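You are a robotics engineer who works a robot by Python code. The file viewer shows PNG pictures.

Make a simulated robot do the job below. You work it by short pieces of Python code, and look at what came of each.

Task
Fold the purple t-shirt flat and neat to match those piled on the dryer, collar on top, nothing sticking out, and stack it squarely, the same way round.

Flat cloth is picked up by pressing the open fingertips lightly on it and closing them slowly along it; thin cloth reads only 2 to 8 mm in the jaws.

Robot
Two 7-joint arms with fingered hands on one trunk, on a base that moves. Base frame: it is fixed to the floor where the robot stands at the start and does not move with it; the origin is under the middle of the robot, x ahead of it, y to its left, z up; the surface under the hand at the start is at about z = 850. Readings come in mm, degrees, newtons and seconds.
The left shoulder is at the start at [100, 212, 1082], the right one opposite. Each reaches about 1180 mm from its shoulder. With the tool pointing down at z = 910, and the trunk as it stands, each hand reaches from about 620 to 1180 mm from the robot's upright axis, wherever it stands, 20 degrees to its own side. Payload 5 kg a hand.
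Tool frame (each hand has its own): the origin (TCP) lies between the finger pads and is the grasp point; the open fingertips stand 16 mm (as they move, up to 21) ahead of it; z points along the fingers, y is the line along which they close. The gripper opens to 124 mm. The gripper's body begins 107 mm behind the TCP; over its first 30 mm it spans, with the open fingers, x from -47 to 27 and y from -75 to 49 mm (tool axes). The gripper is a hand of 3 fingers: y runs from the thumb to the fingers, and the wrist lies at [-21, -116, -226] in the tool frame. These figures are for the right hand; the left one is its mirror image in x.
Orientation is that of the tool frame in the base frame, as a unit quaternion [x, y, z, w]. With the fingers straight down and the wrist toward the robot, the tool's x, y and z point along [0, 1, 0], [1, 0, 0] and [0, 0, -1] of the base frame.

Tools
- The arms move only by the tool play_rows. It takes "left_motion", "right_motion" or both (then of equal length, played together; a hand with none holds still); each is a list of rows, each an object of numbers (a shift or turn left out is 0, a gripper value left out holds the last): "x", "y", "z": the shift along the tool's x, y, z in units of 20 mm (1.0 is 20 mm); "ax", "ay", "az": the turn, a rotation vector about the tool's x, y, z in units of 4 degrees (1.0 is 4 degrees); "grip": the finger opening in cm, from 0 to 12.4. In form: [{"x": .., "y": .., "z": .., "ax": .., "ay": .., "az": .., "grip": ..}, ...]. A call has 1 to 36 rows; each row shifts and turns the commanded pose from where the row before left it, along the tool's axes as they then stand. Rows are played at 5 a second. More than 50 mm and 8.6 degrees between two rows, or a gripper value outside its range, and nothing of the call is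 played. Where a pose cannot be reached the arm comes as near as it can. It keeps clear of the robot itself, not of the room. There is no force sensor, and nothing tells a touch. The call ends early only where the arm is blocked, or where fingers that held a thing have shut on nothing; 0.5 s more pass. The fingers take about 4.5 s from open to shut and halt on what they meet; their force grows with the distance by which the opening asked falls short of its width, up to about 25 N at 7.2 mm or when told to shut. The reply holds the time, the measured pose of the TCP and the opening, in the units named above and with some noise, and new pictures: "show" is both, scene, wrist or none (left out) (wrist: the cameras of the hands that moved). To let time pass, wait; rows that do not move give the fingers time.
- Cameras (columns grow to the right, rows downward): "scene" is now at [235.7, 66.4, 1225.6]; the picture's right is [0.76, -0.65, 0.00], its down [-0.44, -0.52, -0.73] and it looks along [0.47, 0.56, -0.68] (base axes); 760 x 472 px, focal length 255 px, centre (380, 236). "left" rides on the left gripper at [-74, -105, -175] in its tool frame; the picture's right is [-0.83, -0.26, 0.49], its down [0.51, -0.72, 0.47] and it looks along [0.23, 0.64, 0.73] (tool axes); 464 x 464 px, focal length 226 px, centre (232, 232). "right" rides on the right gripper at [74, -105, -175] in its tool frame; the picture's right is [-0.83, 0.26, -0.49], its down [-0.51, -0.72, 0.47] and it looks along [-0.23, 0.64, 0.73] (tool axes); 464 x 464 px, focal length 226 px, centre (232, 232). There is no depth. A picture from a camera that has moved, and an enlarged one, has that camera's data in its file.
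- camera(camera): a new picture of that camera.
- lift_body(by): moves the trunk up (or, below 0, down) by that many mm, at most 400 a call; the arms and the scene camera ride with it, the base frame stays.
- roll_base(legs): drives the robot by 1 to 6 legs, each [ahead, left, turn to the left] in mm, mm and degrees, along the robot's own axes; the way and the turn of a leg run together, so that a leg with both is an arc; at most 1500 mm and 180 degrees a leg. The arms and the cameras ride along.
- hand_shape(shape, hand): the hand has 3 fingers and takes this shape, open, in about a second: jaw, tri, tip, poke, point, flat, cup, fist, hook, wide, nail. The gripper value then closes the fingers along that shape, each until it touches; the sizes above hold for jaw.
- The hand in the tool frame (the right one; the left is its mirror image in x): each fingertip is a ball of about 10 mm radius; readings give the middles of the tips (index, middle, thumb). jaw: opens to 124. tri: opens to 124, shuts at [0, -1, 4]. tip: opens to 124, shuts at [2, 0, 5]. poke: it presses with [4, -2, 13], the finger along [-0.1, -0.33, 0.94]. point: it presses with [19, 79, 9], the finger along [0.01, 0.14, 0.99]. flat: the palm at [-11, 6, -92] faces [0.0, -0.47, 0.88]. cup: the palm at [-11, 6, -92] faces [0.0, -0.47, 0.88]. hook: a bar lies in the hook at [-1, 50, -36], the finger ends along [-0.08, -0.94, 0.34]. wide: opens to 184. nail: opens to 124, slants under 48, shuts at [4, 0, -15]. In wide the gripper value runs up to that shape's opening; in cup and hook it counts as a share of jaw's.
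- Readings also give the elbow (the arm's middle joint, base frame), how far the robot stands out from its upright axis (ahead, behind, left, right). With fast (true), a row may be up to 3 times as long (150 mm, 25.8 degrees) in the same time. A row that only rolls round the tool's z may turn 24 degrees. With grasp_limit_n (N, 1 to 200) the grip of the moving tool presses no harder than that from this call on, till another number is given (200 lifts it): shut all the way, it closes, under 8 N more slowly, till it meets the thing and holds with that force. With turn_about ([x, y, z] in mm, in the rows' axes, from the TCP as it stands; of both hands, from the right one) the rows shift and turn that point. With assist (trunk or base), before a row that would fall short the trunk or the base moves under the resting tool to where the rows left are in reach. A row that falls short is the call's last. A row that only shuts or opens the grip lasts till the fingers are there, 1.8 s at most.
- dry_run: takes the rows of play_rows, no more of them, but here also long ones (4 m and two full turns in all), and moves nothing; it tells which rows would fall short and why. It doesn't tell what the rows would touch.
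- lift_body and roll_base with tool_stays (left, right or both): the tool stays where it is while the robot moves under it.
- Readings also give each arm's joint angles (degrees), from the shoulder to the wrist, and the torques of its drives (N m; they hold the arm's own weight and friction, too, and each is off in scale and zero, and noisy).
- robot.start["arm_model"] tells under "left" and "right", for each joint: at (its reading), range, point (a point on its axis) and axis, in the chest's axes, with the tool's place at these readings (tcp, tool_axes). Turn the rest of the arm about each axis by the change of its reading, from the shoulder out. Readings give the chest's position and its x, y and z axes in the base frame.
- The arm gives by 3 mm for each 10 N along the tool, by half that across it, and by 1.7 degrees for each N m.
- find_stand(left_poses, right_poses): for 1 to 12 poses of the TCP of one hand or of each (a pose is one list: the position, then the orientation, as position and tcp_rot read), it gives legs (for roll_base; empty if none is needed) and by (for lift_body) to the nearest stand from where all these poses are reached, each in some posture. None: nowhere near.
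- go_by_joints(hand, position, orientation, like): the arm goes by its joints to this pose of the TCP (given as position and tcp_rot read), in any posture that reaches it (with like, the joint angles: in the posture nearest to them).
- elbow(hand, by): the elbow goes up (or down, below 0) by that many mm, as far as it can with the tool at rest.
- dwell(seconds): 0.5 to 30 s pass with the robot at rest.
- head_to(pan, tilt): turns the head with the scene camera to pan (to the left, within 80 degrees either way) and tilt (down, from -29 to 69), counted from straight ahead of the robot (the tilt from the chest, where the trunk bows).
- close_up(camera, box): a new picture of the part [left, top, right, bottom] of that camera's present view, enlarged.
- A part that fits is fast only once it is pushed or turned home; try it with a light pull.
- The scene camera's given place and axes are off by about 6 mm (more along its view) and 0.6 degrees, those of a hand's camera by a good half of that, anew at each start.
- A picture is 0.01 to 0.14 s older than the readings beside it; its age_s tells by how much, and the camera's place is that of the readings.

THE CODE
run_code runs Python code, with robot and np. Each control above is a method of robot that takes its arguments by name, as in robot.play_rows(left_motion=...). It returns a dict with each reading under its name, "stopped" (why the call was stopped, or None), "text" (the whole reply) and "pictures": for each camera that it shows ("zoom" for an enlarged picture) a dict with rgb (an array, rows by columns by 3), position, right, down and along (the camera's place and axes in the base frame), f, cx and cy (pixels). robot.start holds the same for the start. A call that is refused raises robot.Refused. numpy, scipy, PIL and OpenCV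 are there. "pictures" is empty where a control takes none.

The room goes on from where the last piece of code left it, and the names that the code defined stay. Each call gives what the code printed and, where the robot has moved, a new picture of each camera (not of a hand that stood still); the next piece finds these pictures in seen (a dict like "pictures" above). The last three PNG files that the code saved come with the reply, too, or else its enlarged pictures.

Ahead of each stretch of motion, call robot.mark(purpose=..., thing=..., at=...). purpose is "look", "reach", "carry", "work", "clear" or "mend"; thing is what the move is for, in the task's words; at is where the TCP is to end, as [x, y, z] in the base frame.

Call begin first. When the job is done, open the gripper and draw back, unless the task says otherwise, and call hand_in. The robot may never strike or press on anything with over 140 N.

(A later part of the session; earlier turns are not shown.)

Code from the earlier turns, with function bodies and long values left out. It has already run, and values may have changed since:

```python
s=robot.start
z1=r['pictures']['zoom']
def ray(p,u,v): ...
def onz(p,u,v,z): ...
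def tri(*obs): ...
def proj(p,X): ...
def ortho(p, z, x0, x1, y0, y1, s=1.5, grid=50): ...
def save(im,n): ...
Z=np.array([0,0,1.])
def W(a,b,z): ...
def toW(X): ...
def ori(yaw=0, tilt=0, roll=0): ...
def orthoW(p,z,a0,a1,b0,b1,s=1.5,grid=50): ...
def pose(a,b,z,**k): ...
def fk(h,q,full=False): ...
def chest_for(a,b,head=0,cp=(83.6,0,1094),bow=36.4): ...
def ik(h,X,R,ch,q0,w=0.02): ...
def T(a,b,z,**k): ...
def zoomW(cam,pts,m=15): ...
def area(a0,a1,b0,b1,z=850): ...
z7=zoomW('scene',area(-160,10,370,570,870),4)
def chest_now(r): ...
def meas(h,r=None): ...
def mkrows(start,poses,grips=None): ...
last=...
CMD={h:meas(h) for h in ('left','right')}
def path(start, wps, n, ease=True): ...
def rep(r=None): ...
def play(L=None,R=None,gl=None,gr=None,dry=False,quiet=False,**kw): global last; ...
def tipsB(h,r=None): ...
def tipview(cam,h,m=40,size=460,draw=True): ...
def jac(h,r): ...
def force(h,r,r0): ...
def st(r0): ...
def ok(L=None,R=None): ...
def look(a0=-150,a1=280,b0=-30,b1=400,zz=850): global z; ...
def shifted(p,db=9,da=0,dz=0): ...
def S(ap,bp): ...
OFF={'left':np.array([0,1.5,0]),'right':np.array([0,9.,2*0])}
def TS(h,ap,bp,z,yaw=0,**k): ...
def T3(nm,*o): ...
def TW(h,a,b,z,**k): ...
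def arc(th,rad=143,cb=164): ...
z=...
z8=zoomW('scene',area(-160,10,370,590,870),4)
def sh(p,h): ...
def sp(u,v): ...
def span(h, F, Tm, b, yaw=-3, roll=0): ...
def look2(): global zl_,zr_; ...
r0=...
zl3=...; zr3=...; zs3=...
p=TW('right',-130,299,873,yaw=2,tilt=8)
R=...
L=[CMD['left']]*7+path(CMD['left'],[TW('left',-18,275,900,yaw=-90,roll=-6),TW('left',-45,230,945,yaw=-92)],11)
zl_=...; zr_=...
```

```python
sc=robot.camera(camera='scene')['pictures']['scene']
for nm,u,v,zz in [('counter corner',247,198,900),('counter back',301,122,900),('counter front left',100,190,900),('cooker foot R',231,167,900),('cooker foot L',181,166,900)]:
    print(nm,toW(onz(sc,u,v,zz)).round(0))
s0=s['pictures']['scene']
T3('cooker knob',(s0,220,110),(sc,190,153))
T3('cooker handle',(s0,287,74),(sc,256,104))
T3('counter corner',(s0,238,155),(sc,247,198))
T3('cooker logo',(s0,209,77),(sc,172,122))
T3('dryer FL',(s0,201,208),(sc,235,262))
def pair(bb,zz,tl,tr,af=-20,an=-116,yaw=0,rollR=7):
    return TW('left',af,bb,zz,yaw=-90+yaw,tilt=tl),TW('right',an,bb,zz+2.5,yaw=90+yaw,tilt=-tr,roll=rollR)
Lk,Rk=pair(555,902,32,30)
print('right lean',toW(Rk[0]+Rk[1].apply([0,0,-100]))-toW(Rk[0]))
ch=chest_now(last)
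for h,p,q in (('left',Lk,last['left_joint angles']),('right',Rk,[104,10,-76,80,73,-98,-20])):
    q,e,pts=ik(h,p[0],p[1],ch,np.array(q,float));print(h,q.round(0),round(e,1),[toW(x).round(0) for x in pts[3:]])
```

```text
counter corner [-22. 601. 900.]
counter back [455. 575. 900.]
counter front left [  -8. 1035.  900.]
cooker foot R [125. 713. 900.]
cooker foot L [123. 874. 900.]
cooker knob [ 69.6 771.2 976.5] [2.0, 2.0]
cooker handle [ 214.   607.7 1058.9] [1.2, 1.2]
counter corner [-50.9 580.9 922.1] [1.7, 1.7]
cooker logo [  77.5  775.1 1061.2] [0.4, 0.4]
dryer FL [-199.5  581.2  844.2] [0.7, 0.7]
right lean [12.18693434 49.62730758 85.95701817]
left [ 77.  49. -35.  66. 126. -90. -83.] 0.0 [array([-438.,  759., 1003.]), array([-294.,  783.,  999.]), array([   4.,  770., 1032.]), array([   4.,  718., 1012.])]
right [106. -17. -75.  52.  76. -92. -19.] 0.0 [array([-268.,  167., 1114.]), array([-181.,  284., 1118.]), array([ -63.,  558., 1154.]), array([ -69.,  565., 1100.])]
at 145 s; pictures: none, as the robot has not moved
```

```python
T3('slab top corner',(z1,203,77),(z7,41,55))
T3('slab bottom corner',(z1,224,140),(z7,80,138))
T3('teal colnear',(z1,444,325),(z7,639,315))
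T3('teal colfar',(z1,574,226),(z7,695,131))
T3('teal beak',(z1,303,249),(z7,368,265))
T3('teal fold near',(z1,146,241),(z7,119,316))
T3('teal sh near',(z1,337,343),(z7,534,377))
T3('yel colnear',(z1,443,375),(z7,656,373))
zc2=zoomW('scene',[W(-60,580,920),W(400,560,920),W(-60,700,880)],10);save(zc2['rgb'],'a.png')
save(orthoW(zc2,922,-120,420,500,720,1.5),'b.png')
```

```text
slab top corner [-45.2 598.3 915.9] [0.6, 0.6]
slab bottom corner [-49.8 595.7 882.3] [0.1, 0.1]
teal colnear [-119.7  378.8  876.4] [0.7, 0.7]
teal colfar [-32.2 375.5 880.7] [0.8, 0.8]
teal beak [-110.5  471.3  884.9] [0.1, 0.1]
teal fold near [-136.9  547.   883. ] [0.8, 0.8]
teal sh near [-154.9  404.7  881.9] [0.4, 0.4]
yel colnear [-131.8  373.6  859.5] [0.2, 0.2]
at 145 s; pictures: a.png, b.png
```

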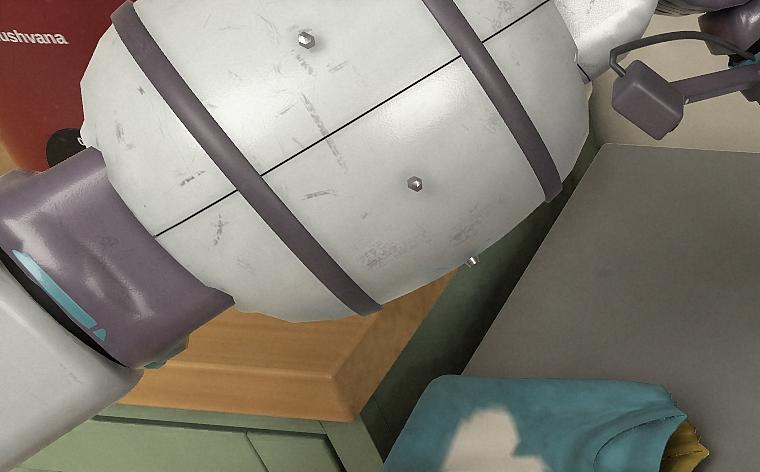

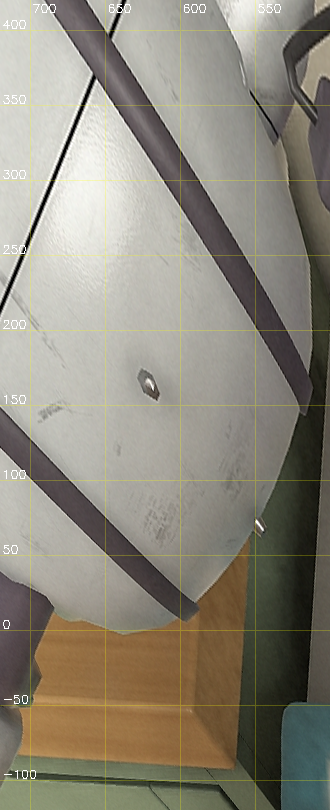

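```python
def pair(bb,zz,tl,am=-67.5,yaw=-4,half=45.5,dtl=0):
    y=np.radians(yaw);da,db=half*np.cos(y),half*np.sin(y)
    return TW('left',am-da,bb-db,zz,yaw=-90+yaw,tilt=tl-dtl,roll=7),TW('right',am+da,bb+db,zz+2,yaw=90+yaw,tilt=-tl+dtl*0.5)
key=[pair(167,905,-4,dtl=4),pair(167,865,-4,dtl=4),pair(220,975,0),pair(330,1035,12),pair(425,1035,25,am=-73,yaw=0),pair(505,972,25,am=-73,yaw=0),pair(548,908,20,am=-73,yaw=0)]
L=path(CMD['left'],[TW('left',-100,195,925,yaw=-94,tilt=-5,roll=5),key[0][0]],16)
R=path(CMD['right'],[TW('right',-50,50,975,yaw=60),key[0][1]],16)
print(robot.dry_run(left_motion=mkrows(CMD['left'],L+[k[0] for k in key[1:]]),right_motion=mkrows(CMD['right'],R+[k[1] for k in key[1:]]))['text'])
```

```text
every row is in reach
left fingertips at the last pose, as now bent (base frame): [[323.0, 722.0, 909.0], [345.0, 731.0, 912.0], [314.0, 765.0, 896.0]]
right fingertips at the last pose, as now bent (base frame): [[392.0, 787.0, 898.0], [415.0, 797.0, 897.0], [415.0, 755.0, 914.0]]
at 145 s; pictures: scene
```

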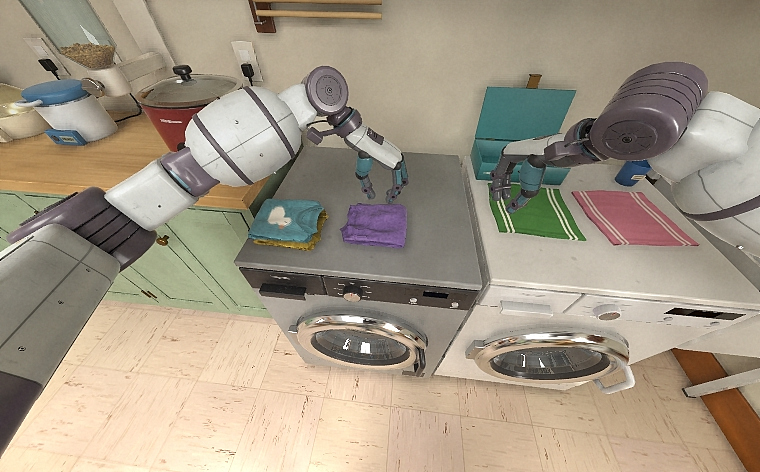

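```python
robot.mark(purpose='reach',thing='folded purple t-shirt, its fold edge',at=[float(v) for v in key[1][0][0]])
play(L,R,27,27);r0=last
look(-170,40,110,370,860)
save(np.hstack([tipview('scene','left',22),tipview('scene','right',22)]),'c.png')
```

```text
t 148.4 stopped None
left W [-109.9  168.2  904.5] err [-0.   1.  -0.5] roterr [-0.2 -0.   0.2] gap 26.8 tips [[-7.1, 23.3, 4.2], [16.8, 23.3, 4.8], [0.6, -23.5, 3.2]] 
   q [96.2, 31.8, -67.7, 105.0, 80.7, -74.9, -29.6] tq [36.29, 2.14, 17.47, 4.01, 0.53, 1.17, 0.13]
right W [-17.9 155.2 906.1] err [ 0.2 -1.1 -0.9] roterr [ 0.1 -0.  -0.2] gap 27.0 tips [[9.6, 22.6, 4.8], [-15.9, 23.1, 4.8], [-0.6, -23.8, 3.2]] 
   q [92.6, 36.3, -60.0, 89.6, 96.5, -69.8, -43.3] tq [45.76, 3.02, 16.71, 10.96, 1.64, 1.11, 0.58]
at 148 s; pictures: scene, right, left, a.png, b.png, c.png
```

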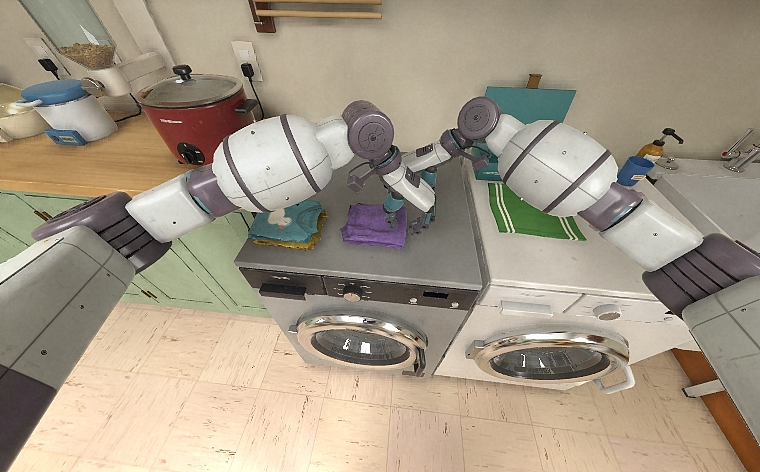

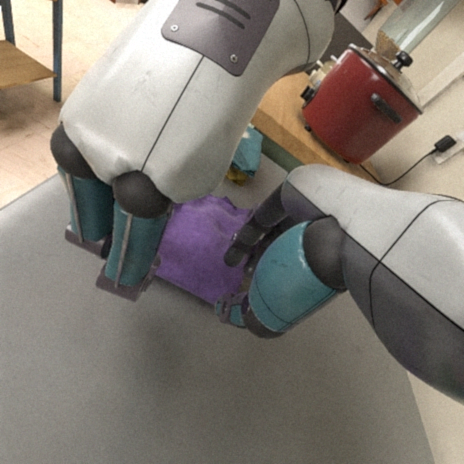

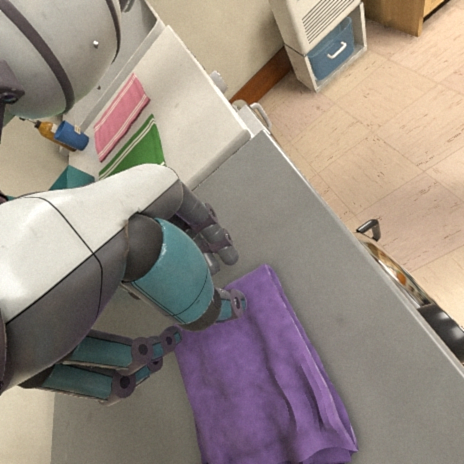

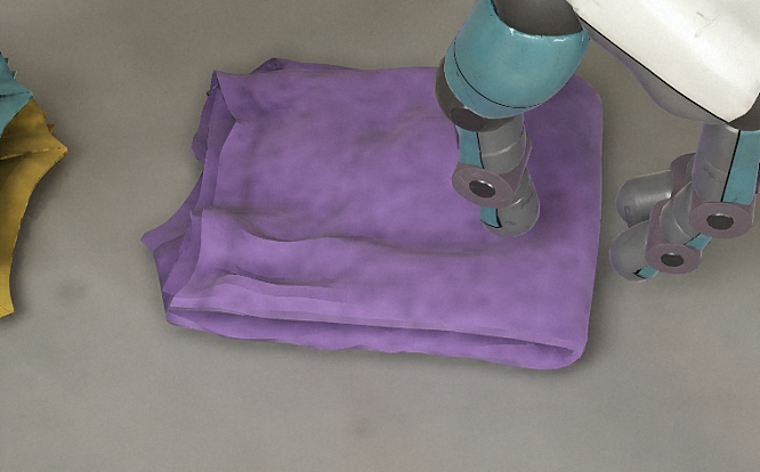

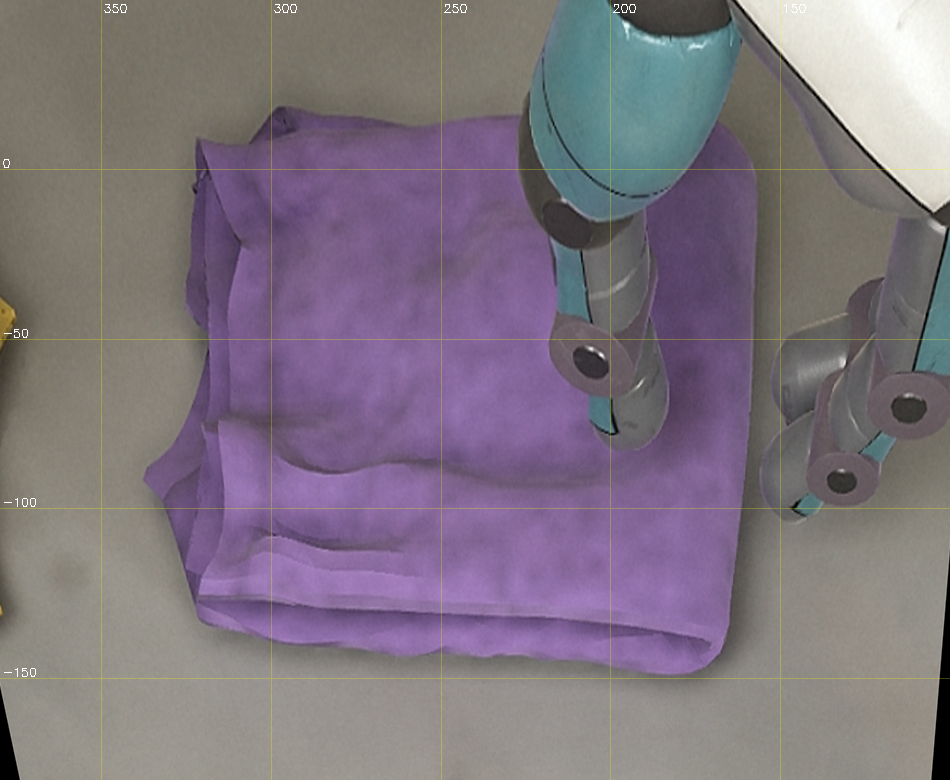

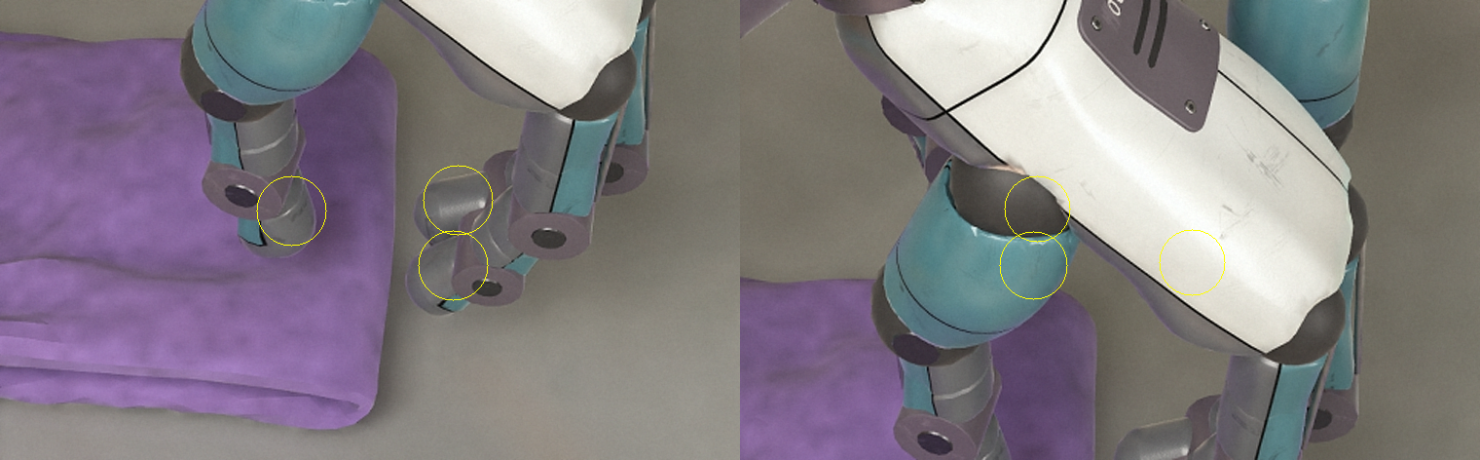

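```python
play(path(CMD['left'],[key[1][0]],7),path(CMD['right'],[key[1][1]],7),quiet=True);st(r0)
look(-170,40,110,370,860)
save(np.hstack([tipview('left','left',70,draw=False),tipview('right','right',70,draw=False)]),'c.png')
```

```text
left z 868.4 err [-0.1 -0.   3.4] F [ 2.4 -2.5  7.2] gap 27.8 tz [4.6, 4.8, 2.6] | right z 869.1 err [-0.6 -1.2  2.1] F [0.2 1.  2.7] gap 27.0 tz [4.8, 4.8, 3.2]
at 150 s; pictures: scene, right, left, a.png, b.png, c.png
```

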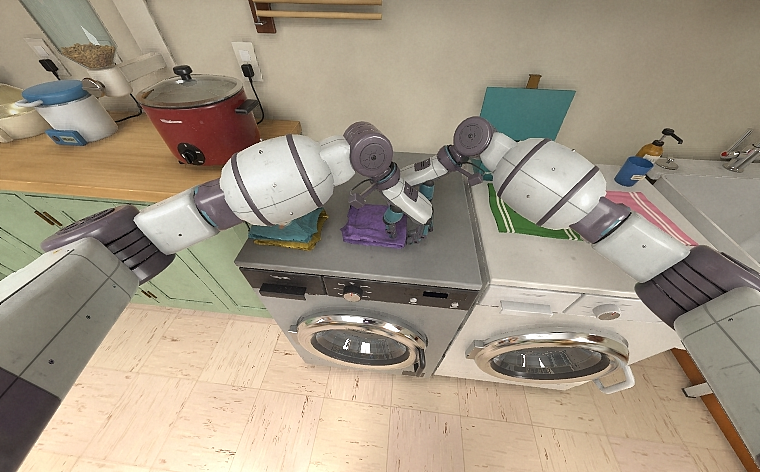

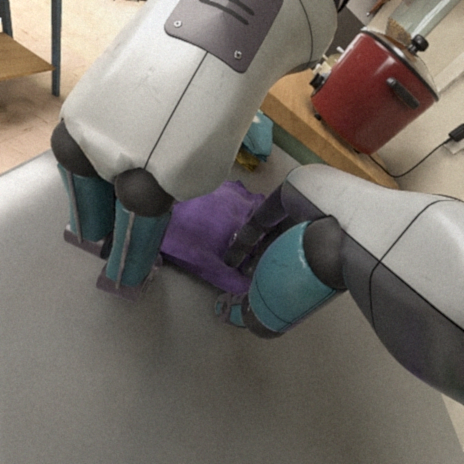

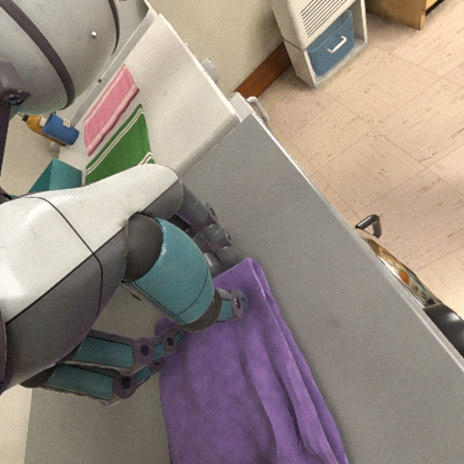

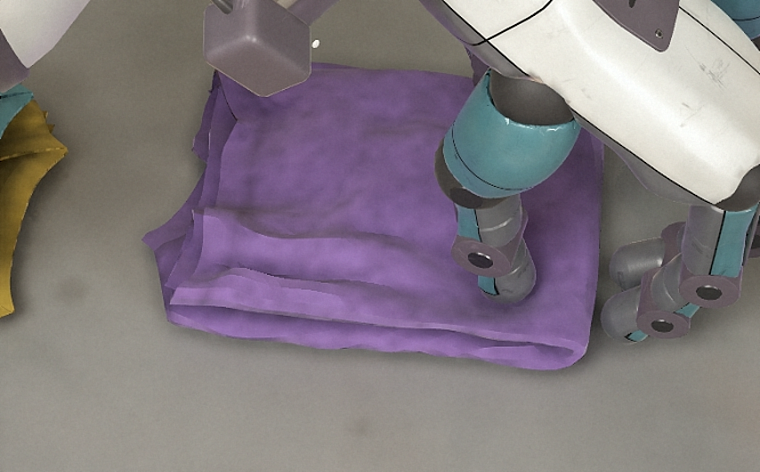

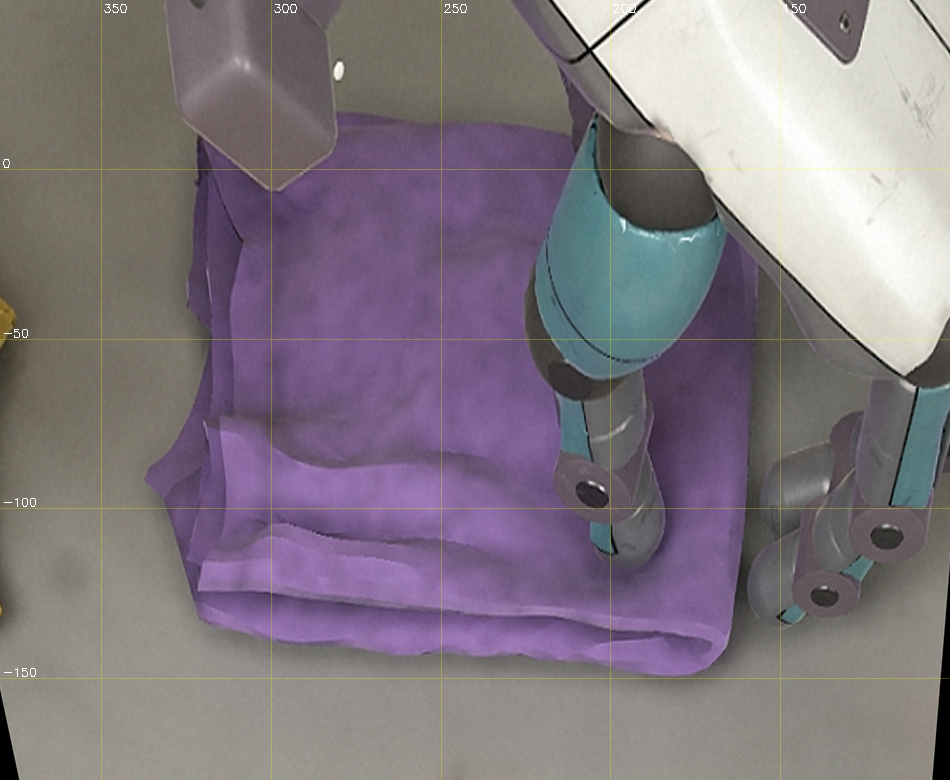

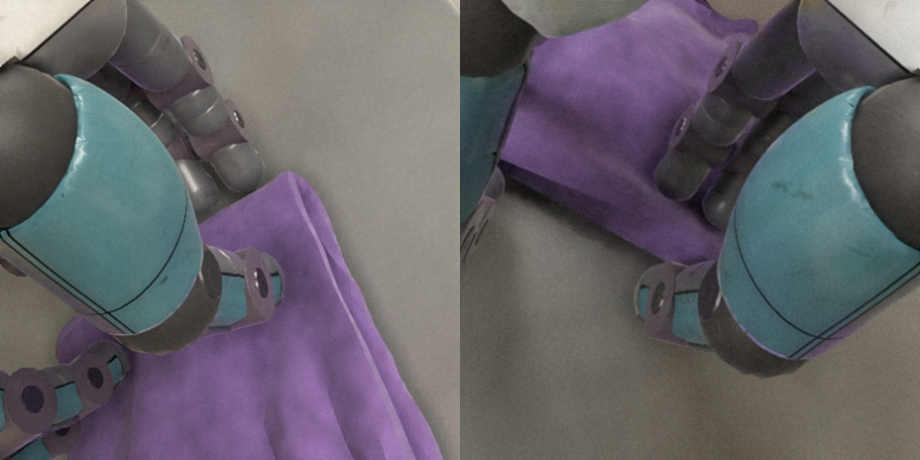

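```python
robot.mark(purpose='work',thing='folded purple t-shirt, pinch its fold edge',at=[float(v) for v in key[1][0][0]])
g=[23,19,15,9,0,0,0]
pl=(key[1][0][0]+Z*0.5,key[1][0][1]);pr=(key[1][1][0]-Z*1,key[1][1][1])
play([pl]*len(g),[pr]*len(g),g,g);st(r0)
look(-170,40,110,370,860)
save(np.hstack([tipview('left','left',70,draw=False),tipview('right','right',70,draw=False)]),'c.png')
```

```text
t 152.9 stopped None
left W [-110.7  167.6  867.5] err [-0.8  0.5  2. ] roterr [-0.1  0.1  0.2] gap 7.8 tips [[-9.3, 14.1, 3.2], [14.7, 11.8, 4.5], [-0.9, -7.2, 1.1]] 
   q [93.5, 31.8, -68.7, 104.2, 78.4, -72.8, -31.0] tq [33.82, 3.28, 14.78, 4.57, 0.46, 0.43, 0.17]
right W [-18.3 155.9 868.5] err [-0.2 -0.4  2.5] roterr [-0.1 -0.1 -0.1] gap 7.0 tips [[9.2, 12.1, 4.1], [-16.0, 9.0, 1.9], [1.6, -6.5, 1.3]] 
   q [89.8, 35.8, -60.2, 88.4, 95.2, -67.9, -45.6] tq [42.55, 4.52, 15.21, 9.58, 1.13, 1.07, 0.1]
left z 867.5 err [-0.8  0.5  2. ] F [ 1.6 -1.5  3.6] gap 7.8 tz [3.2, 4.5, 1.1] | right z 868.5 err [-0.2 -0.4  2.5] F [-1.3  0.5  4.3] gap 7.0 tz [4.1, 1.9, 1.3]
at 154 s; pictures: scene, right, left, a.png, b.png, c.png
```

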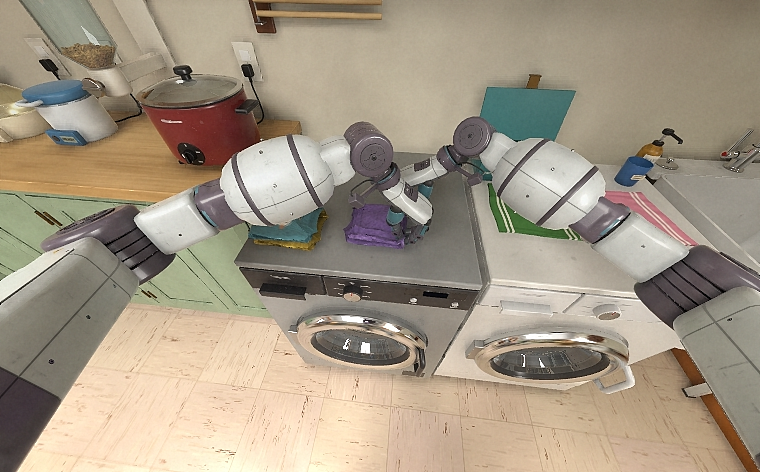

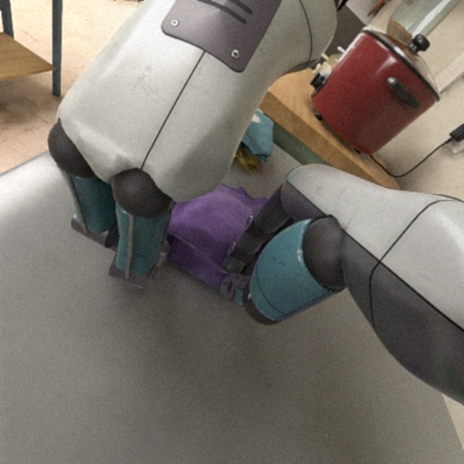

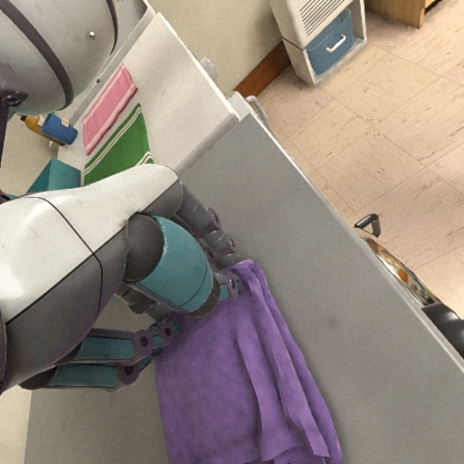

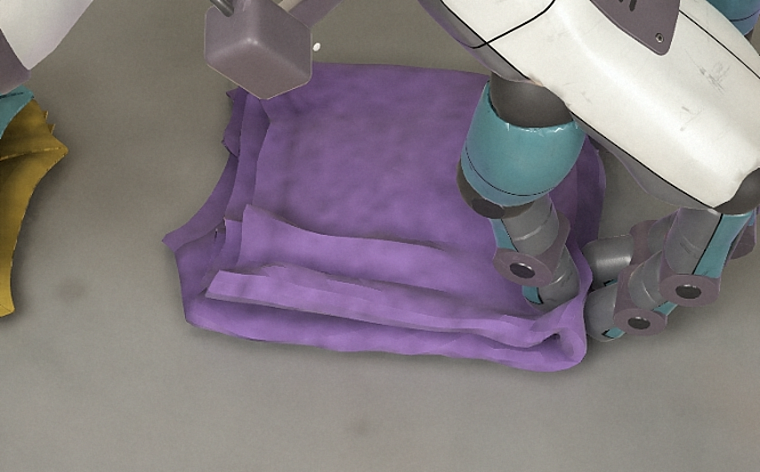

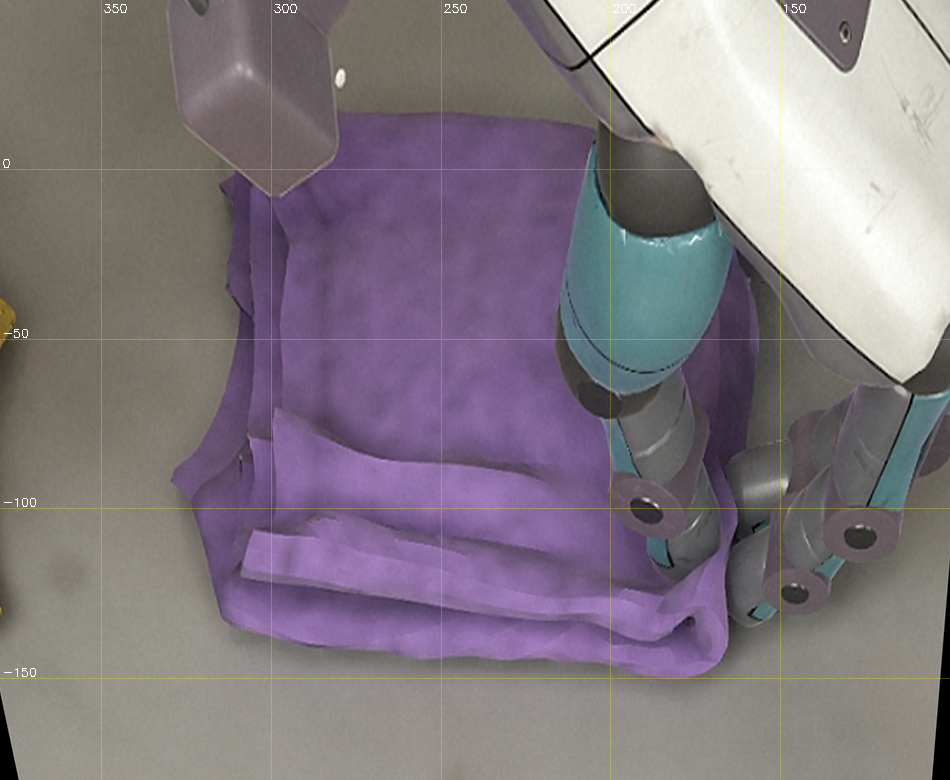

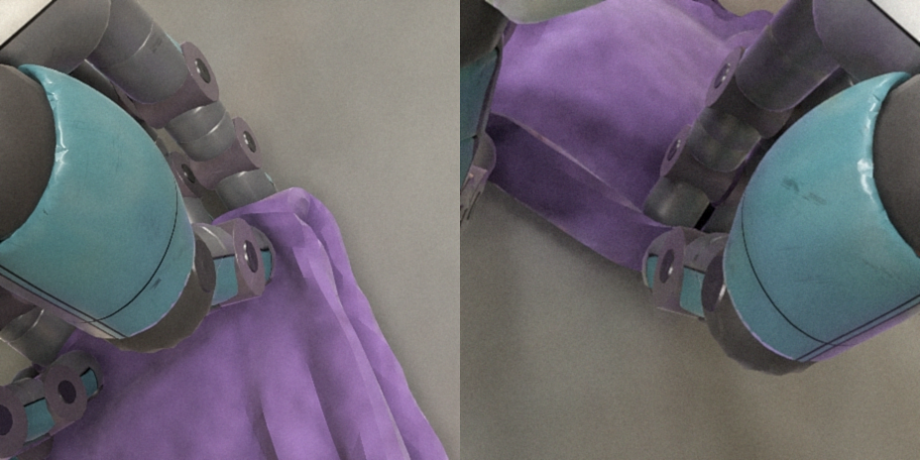

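```python
robot.mark(purpose='carry',thing='folded purple t-shirt, turn it over onto the pile',at=[float(v) for v in pair(548,908,20,am=-73,yaw=0)[0][0]])
wp=[pair(172,895,-6,dtl=3),pair(200,955,-6,dtl=1),pair(255,1008,2,am=-68,yaw=-3),pair(325,1045,15,am=-70,yaw=-1)]
n=18
L=path(CMD['left'],[w[0] for w in wp],n);R=path(CMD['right'],[w[1] for w in wp],n)
def look3(b0=280,b1=580,ztop=1050):
    global z,zl_,zr_
    z=zoomW('scene',area(-160,10,b0,b1,860)+[W(-150,b0+40,ztop),W(0,b0+40,ztop)],3);save(z['rgb'],'a.png')
    zl_=robot.camera(camera='left')['pictures']['left'];zr_=robot.camera(camera='right')['pictures']['right']
if ok(L,R):
    play(L,R);look3(270,480)
```

```text
t 158.1 stopped None
left W [-112.   324.3 1043.5] err [ 0.5  1.5 -1.5] roterr [-0.2 -0.   0.4] gap 1.2 tips [[-9.7, 11.6, 5.1], [15.5, 9.4, 5.2], [0.9, -7.6, 2.9]] 
   q [89.5, 52.2, -47.3, 108.9, 108.3, -68.9, -44.9] tq [31.43, 9.21, 17.01, 2.65, 1.09, 1.35, 0.3]
right W [ -20.9  316.5 1047. ] err [-0.4 -0.2  0. ] roterr [ 0.3 -0.   0. ] gap 3.0 tips [[7.2, 10.3, 4.6], [-14.7, 7.3, 2.9], [0.2, -5.8, 1.3]] 
   q [113.5, 13.8, -69.6, 78.2, 89.7, -87.7, -26.2] tq [53.48, -0.05, 18.35, 6.89, 0.97, 0.76, 0.26]
at 159 s; pictures: scene, right, left, a.png
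```

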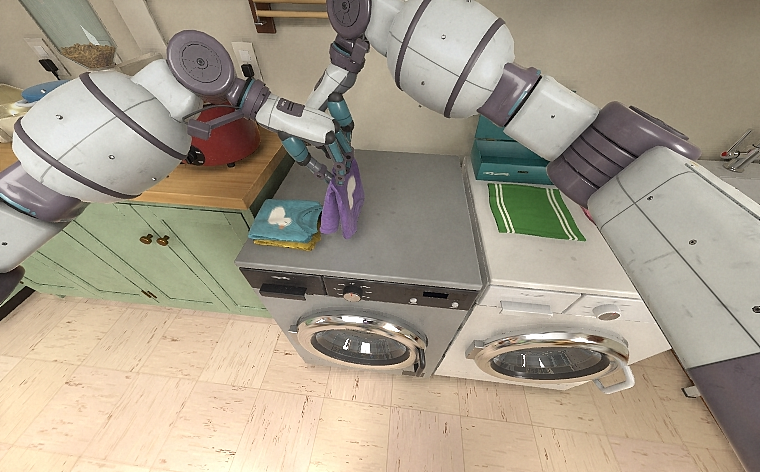

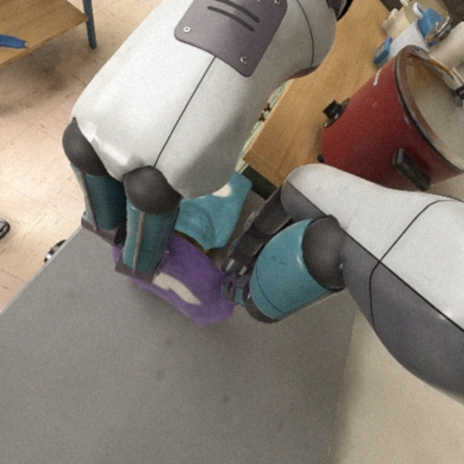

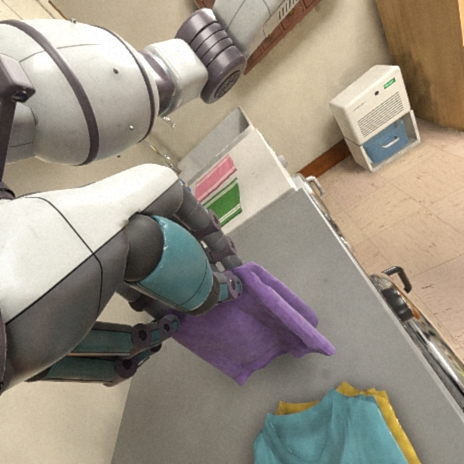

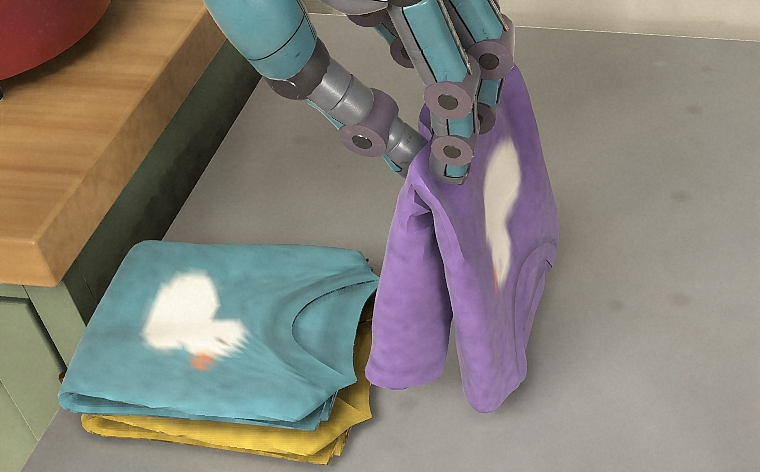

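```python
zs=zoomW('scene',area(-160,20,280,400,865)+[W(-150,320,1050),W(0,320,1050)],2);save(zs['rgb'],'a.png')
zl4=zoomW('left',area(-150,20,290,380,875)+[W(-130,320,1050),W(0,320,1050)],8);zr4=zoomW('right',area(-150,20,280,380,875)+[W(-110,320,1050),W(10,320,1050)],8)
save(np.hstack([zl4['rgb'],zr4['rgb']]),'b.png')
```

```text
at 159 s; pictures: a.png, b.png
```

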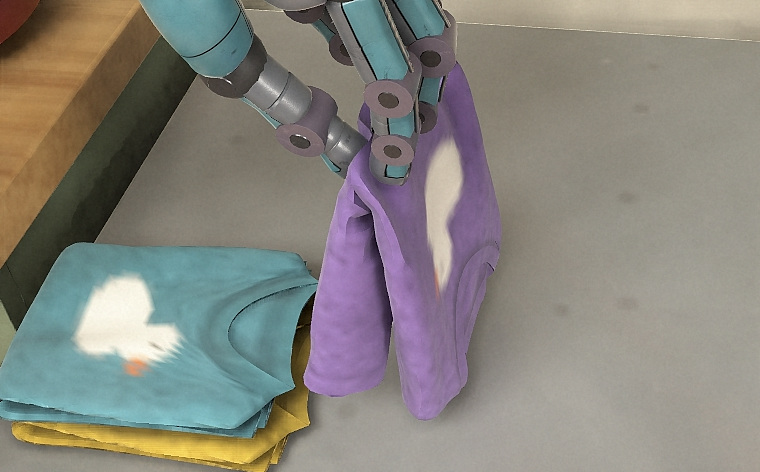

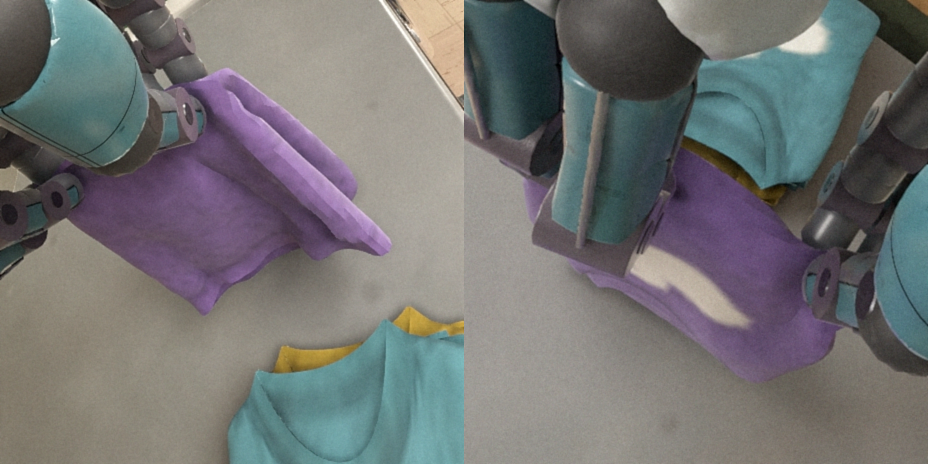

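```python
a_=sh(zl4,'left');b_=sh(zr4,'right')
T3('hem near corner',(a_,388,250),(zs,306,383))
T3('shoulder near',(a_,355,194),(zs,420,417))
T3('collar near',(b_,570-464,265),(zs,466,385))
T3('far shoulder?',(b_,755-464,382),(zs,498,268))
T3('teal colnear',(a_,388,320),(zs,294,387))
T3('teal colfar',(a_,258,372),(zs,318,282))
for zz in (880,890,900): print('far hem corner',toW(onz(a_,207,313,zz)).round(0),'mid',toW(onz(a_,300,250,zz)).round(0))
```

```text
hem near corner [-144.2  368.3  912.6] [2.1, 2.1]
shoulder near [-130.4  312.6  872.6] [2.0, 2.0]
collar near [-109.5  292.7  875.7] [3.2, 3.2]
far shoulder? [ 29.1 283.1 845.8] [1.9, 1.9]
teal colnear [-119.6  386.3  881.4] [1.5, 1.5]
teal colfar [-36.6 387.9 888.6] [1.8, 1.8]
far hem corner [  2. 342. 880.] mid [-81. 331. 880.]
far hem corner [ -5. 346. 890.] mid [-85. 336. 890.]
far hem corner [-12. 350. 900.] mid [-89. 341. 900.]
at 159 s; pictures: none, as the robot has not moved
```

```python
wp=[pair(345,1025,19,am=-73,yaw=-2),pair(375,1013,22,am=-75,yaw=-2),pair(410,1006,25,am=-75,yaw=-2),pair(450,993,26,am=-73,yaw=-2),pair(488,971,26,am=-71,yaw=-2)]
n=16
L=path(CMD['left'],[w[0] for w in wp],n);R=path(CMD['right'],[w[1] for w in wp],n)
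if ok(L,R):
    play(L,R)
    zs=zoomW('scene',area(-165,20,330,580,865)+[W(-150,490,990),W(0,490,990)],2);save(zs['rgb'],'a.png')
    zl4=zoomW('left',area(-160,10,370,560,880),8);zr4=zoomW('right',area(-160,20,350,500,875),8)
    save(np.hstack([zl4['rgb'],zr4['rgb']]),'b.png')
```

```text
t 162.6 stopped None
left W [-112.4  487.4  969.4] err [ 1.1  0.8 -1.6] roterr [-0.1 -0.2  0.1] gap 1.2 tips [[-9.7, 11.6, 5.1], [15.5, 9.4, 5.2], [0.9, -7.6, 2.9]] 
   q [71.9, 63.8, -37.4, 98.0, 129.0, -70.7, -74.4] tq [27.08, 21.5, 17.01, 4.52, 1.55, 0.69, 0.24]
right W [-22.1 478.4 972.3] err [-0.6 -0.5 -0.7] roterr [-0.  -0.2  0. ] gap 3.0 tips [[7.2, 10.3, 4.6], [-14.7, 7.3, 2.9], [0.2, -5.8, 1.3]] 
   q [118.6, -8.7, -85.1, 54.3, 90.8, -83.5, -25.6] tq [52.61, -0.66, 16.11, 6.02, 0.93, 0.63, 0.25]
at 163 s; pictures: scene, right, left, a.png, b.png
```

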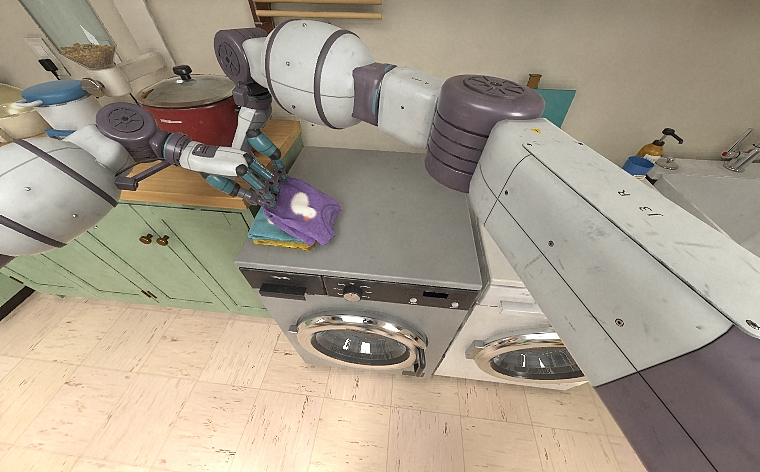

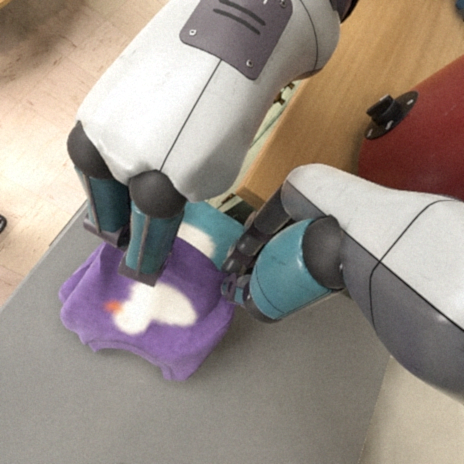

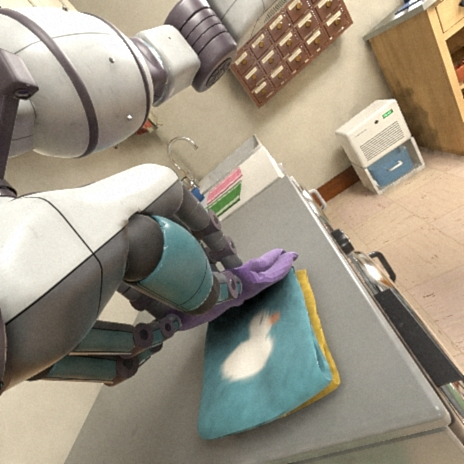

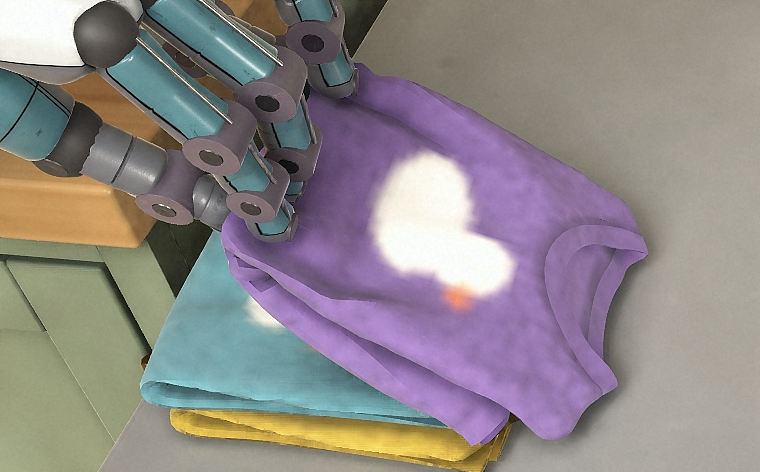

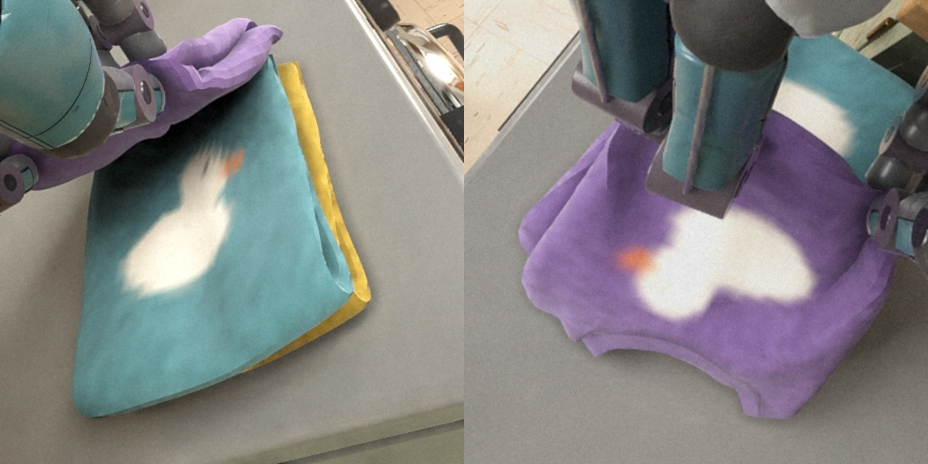

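```python
a_=sh(zl4,'left');b_=sh(zr4,'right')
T3('collar near',(b_,595-464,355),(zs,618,385))
T3('collar far',(b_,745-464,415),(zs,648,252))
T3('shoulder near',(b_,527-464,292),(zs,552,438))
T3('hem near',(b_,523-464,240),(zs,482,443),(a_,280,35))
T3('beak',(b_,636-464,261),(zs,457,297))
T3('teal fold near',(a_,352,292),(zs,143,388))
T3('nose near',(a_,183,82),(zs,224,235))
print(toW(onz(zs,143,388,882)).round(0),toW(onz(z8,128,325,882)).round(0))
print([ (toW(t)+OFF[h]).round(0) for h in ('left','right') for t in tipsB(h)])
```

```text
collar near [-105.4  345.7  853.8] [0.3, 0.3]
collar far [-14.5 344.4 858.7] [0.3, 0.3]
shoulder near [-150.3  367.2  865.7] [0.4, 0.4]
hem near [-163.2  393.   878.3] [1.1, 2.2, 1.3]
beak [-109.4  411.1  913.9] [0.2, 0.2]
teal fold near [-145.7  554.5  883.5] [0.7, 0.7]
nose near [-130.7  495.2  962.2] [3.2, 3.2]
[-144.  556.  882.] [-142.  557.  882.]
[array([-125.,  478.,  969.]), array([-100.,  480.,  971.]), array([-114.,  496.,  964.]), array([-33., 493., 964.]), array([-11., 491., 967.]), array([-27., 480., 974.])]
at 163 s; pictures: none, as the robot has not moved
```

```python
def pair2(bb,zz,tl,tr,am,yaw=-2):
    return pair(bb,zz,tl,am=am,yaw=yaw)[0],pair(bb,zz,tr,am=am,yaw=yaw)[1]
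wp=[pair2(520,947,25,19,-70),pair2(543,926,23,12,-69),pair2(553,914,22,9,-69)]
n=11
L=path(CMD['left'],[w[0] for w in wp],n);R=path(CMD['right'],[w[1] for w in wp],n)
def look4():
    global zs,zl4,zr4
    zs=zoomW('scene',area(-170,20,350,600,865)+[W(-150,560,930),W(0,560,930)],2);save(zs['rgb'],'a.png')
    zl4=zoomW('left',area(-160,10,370,600,890),8);zr4=zoomW('right',area(-160,20,370,600,890),8)
    save(np.hstack([zl4['rgb'],zr4['rgb']]),'b.png');save(orthoW(zs,890,-200,50,340,620,3,20),'c.png')
if ok(L,R):
    play(L,R);look4()
```

```text
t 165.6 stopped None
left W [-109.9  552.4  912.4] err [ 1.6  0.8 -1.6] roterr [-0.2 -0.   0.4] gap 1.2 tips [[-9.7, 11.6, 5.1], [15.5, 9.4, 5.2], [0.9, -7.6, 2.9]] 
   q [68.5, 65.2, -37.1, 91.9, 127.5, -74.7, -82.4] tq [25.64, 24.04, 16.21, 4.57, 1.19, 0.4, 0.21]
right W [-19.9 543.5 916.1] err [-0.3 -0.4  0.1] roterr [ 0.  -0.3 -0. ] gap 3.0 tips [[7.2, 10.3, 4.6], [-14.7, 7.3, 2.9], [0.2, -5.8, 1.3]] 
   q [112.7, -7.6, -84.8, 55.4, 93.6, -66.0, -28.2] tq [51.58, -5.11, 15.71, 5.62, 1.28, 1.06, 0.16]
at 167 s; pictures: scene, right, left, a.png, b.png, c.png
```

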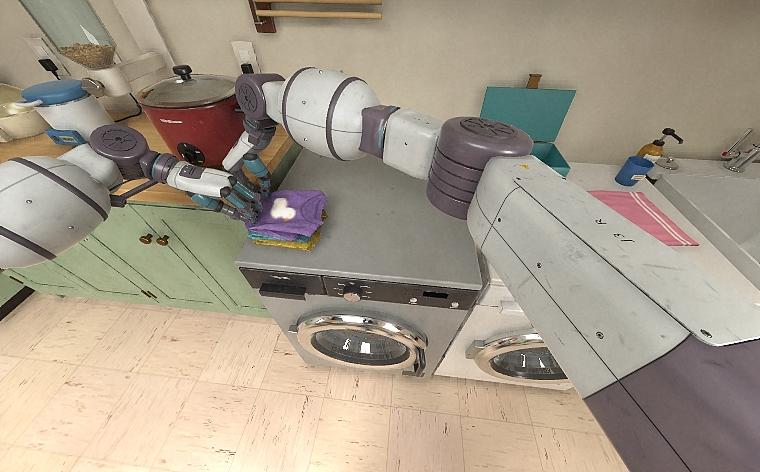

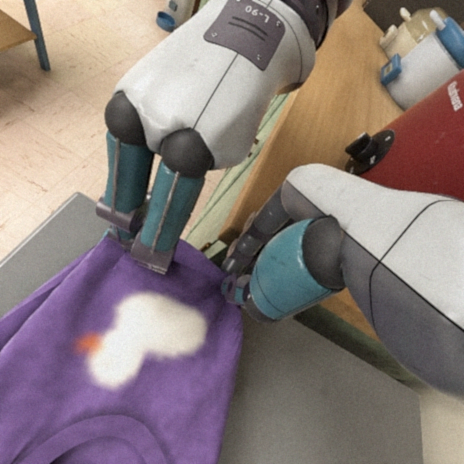

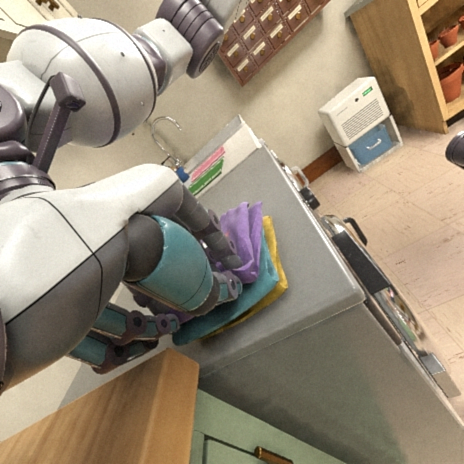

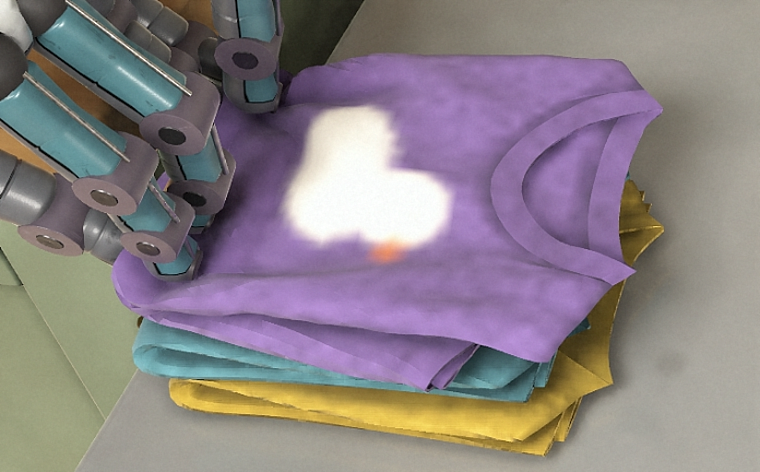

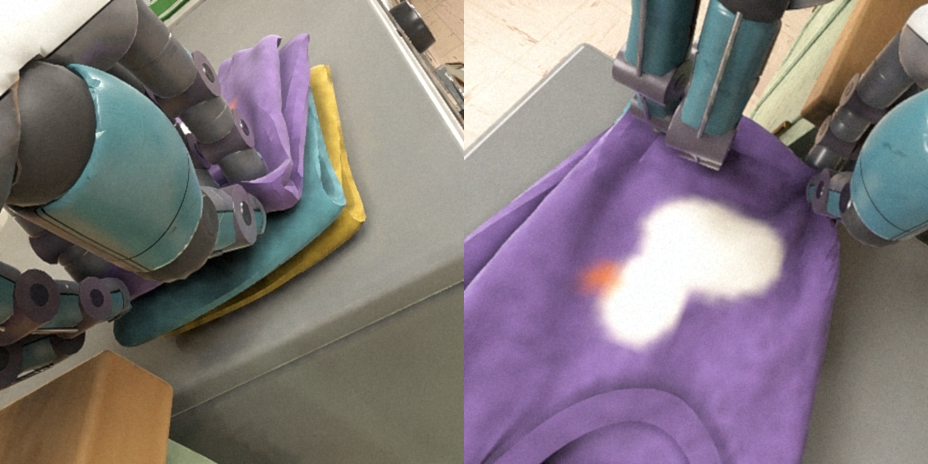

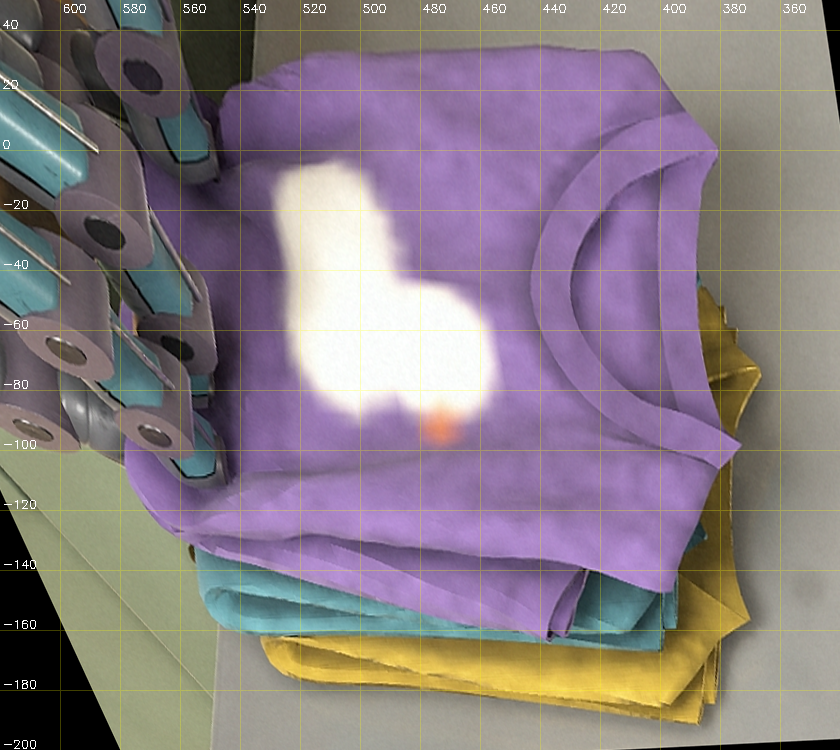

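```python
rc=robot.camera(camera='right')['pictures']['right'];b_=sh(rc,'right');a_=sh(zl4,'left')
save(np.hstack([orthoW(b_,897,-200,50,380,620,2.5,20),orthoW(zs,897,-200,50,360,600,2.5,20)]),'a.png')
b4=sh(zr4,'right')
T3('beak',(b4,598-464,278),(zs,385,250))
T3('duck head',(b4,650-464,320),(zs,420,200))
T3('hem near',(a_,307,35),(zs,430,388))
T3('shoulder near',(a_,279,36),(zs,548,361))
```

```text
beak [-107.5  464.8  906.2] [0.2, 0.2]
duck head [-80.  457.8 907.9] [1.3, 1.3]
hem near [-167.9  432.   899.2] [1.5, 1.5]
shoulder near [-148.4  394.5  895.1] [2.1, 2.1]
at 167 s; pictures: a.png
```

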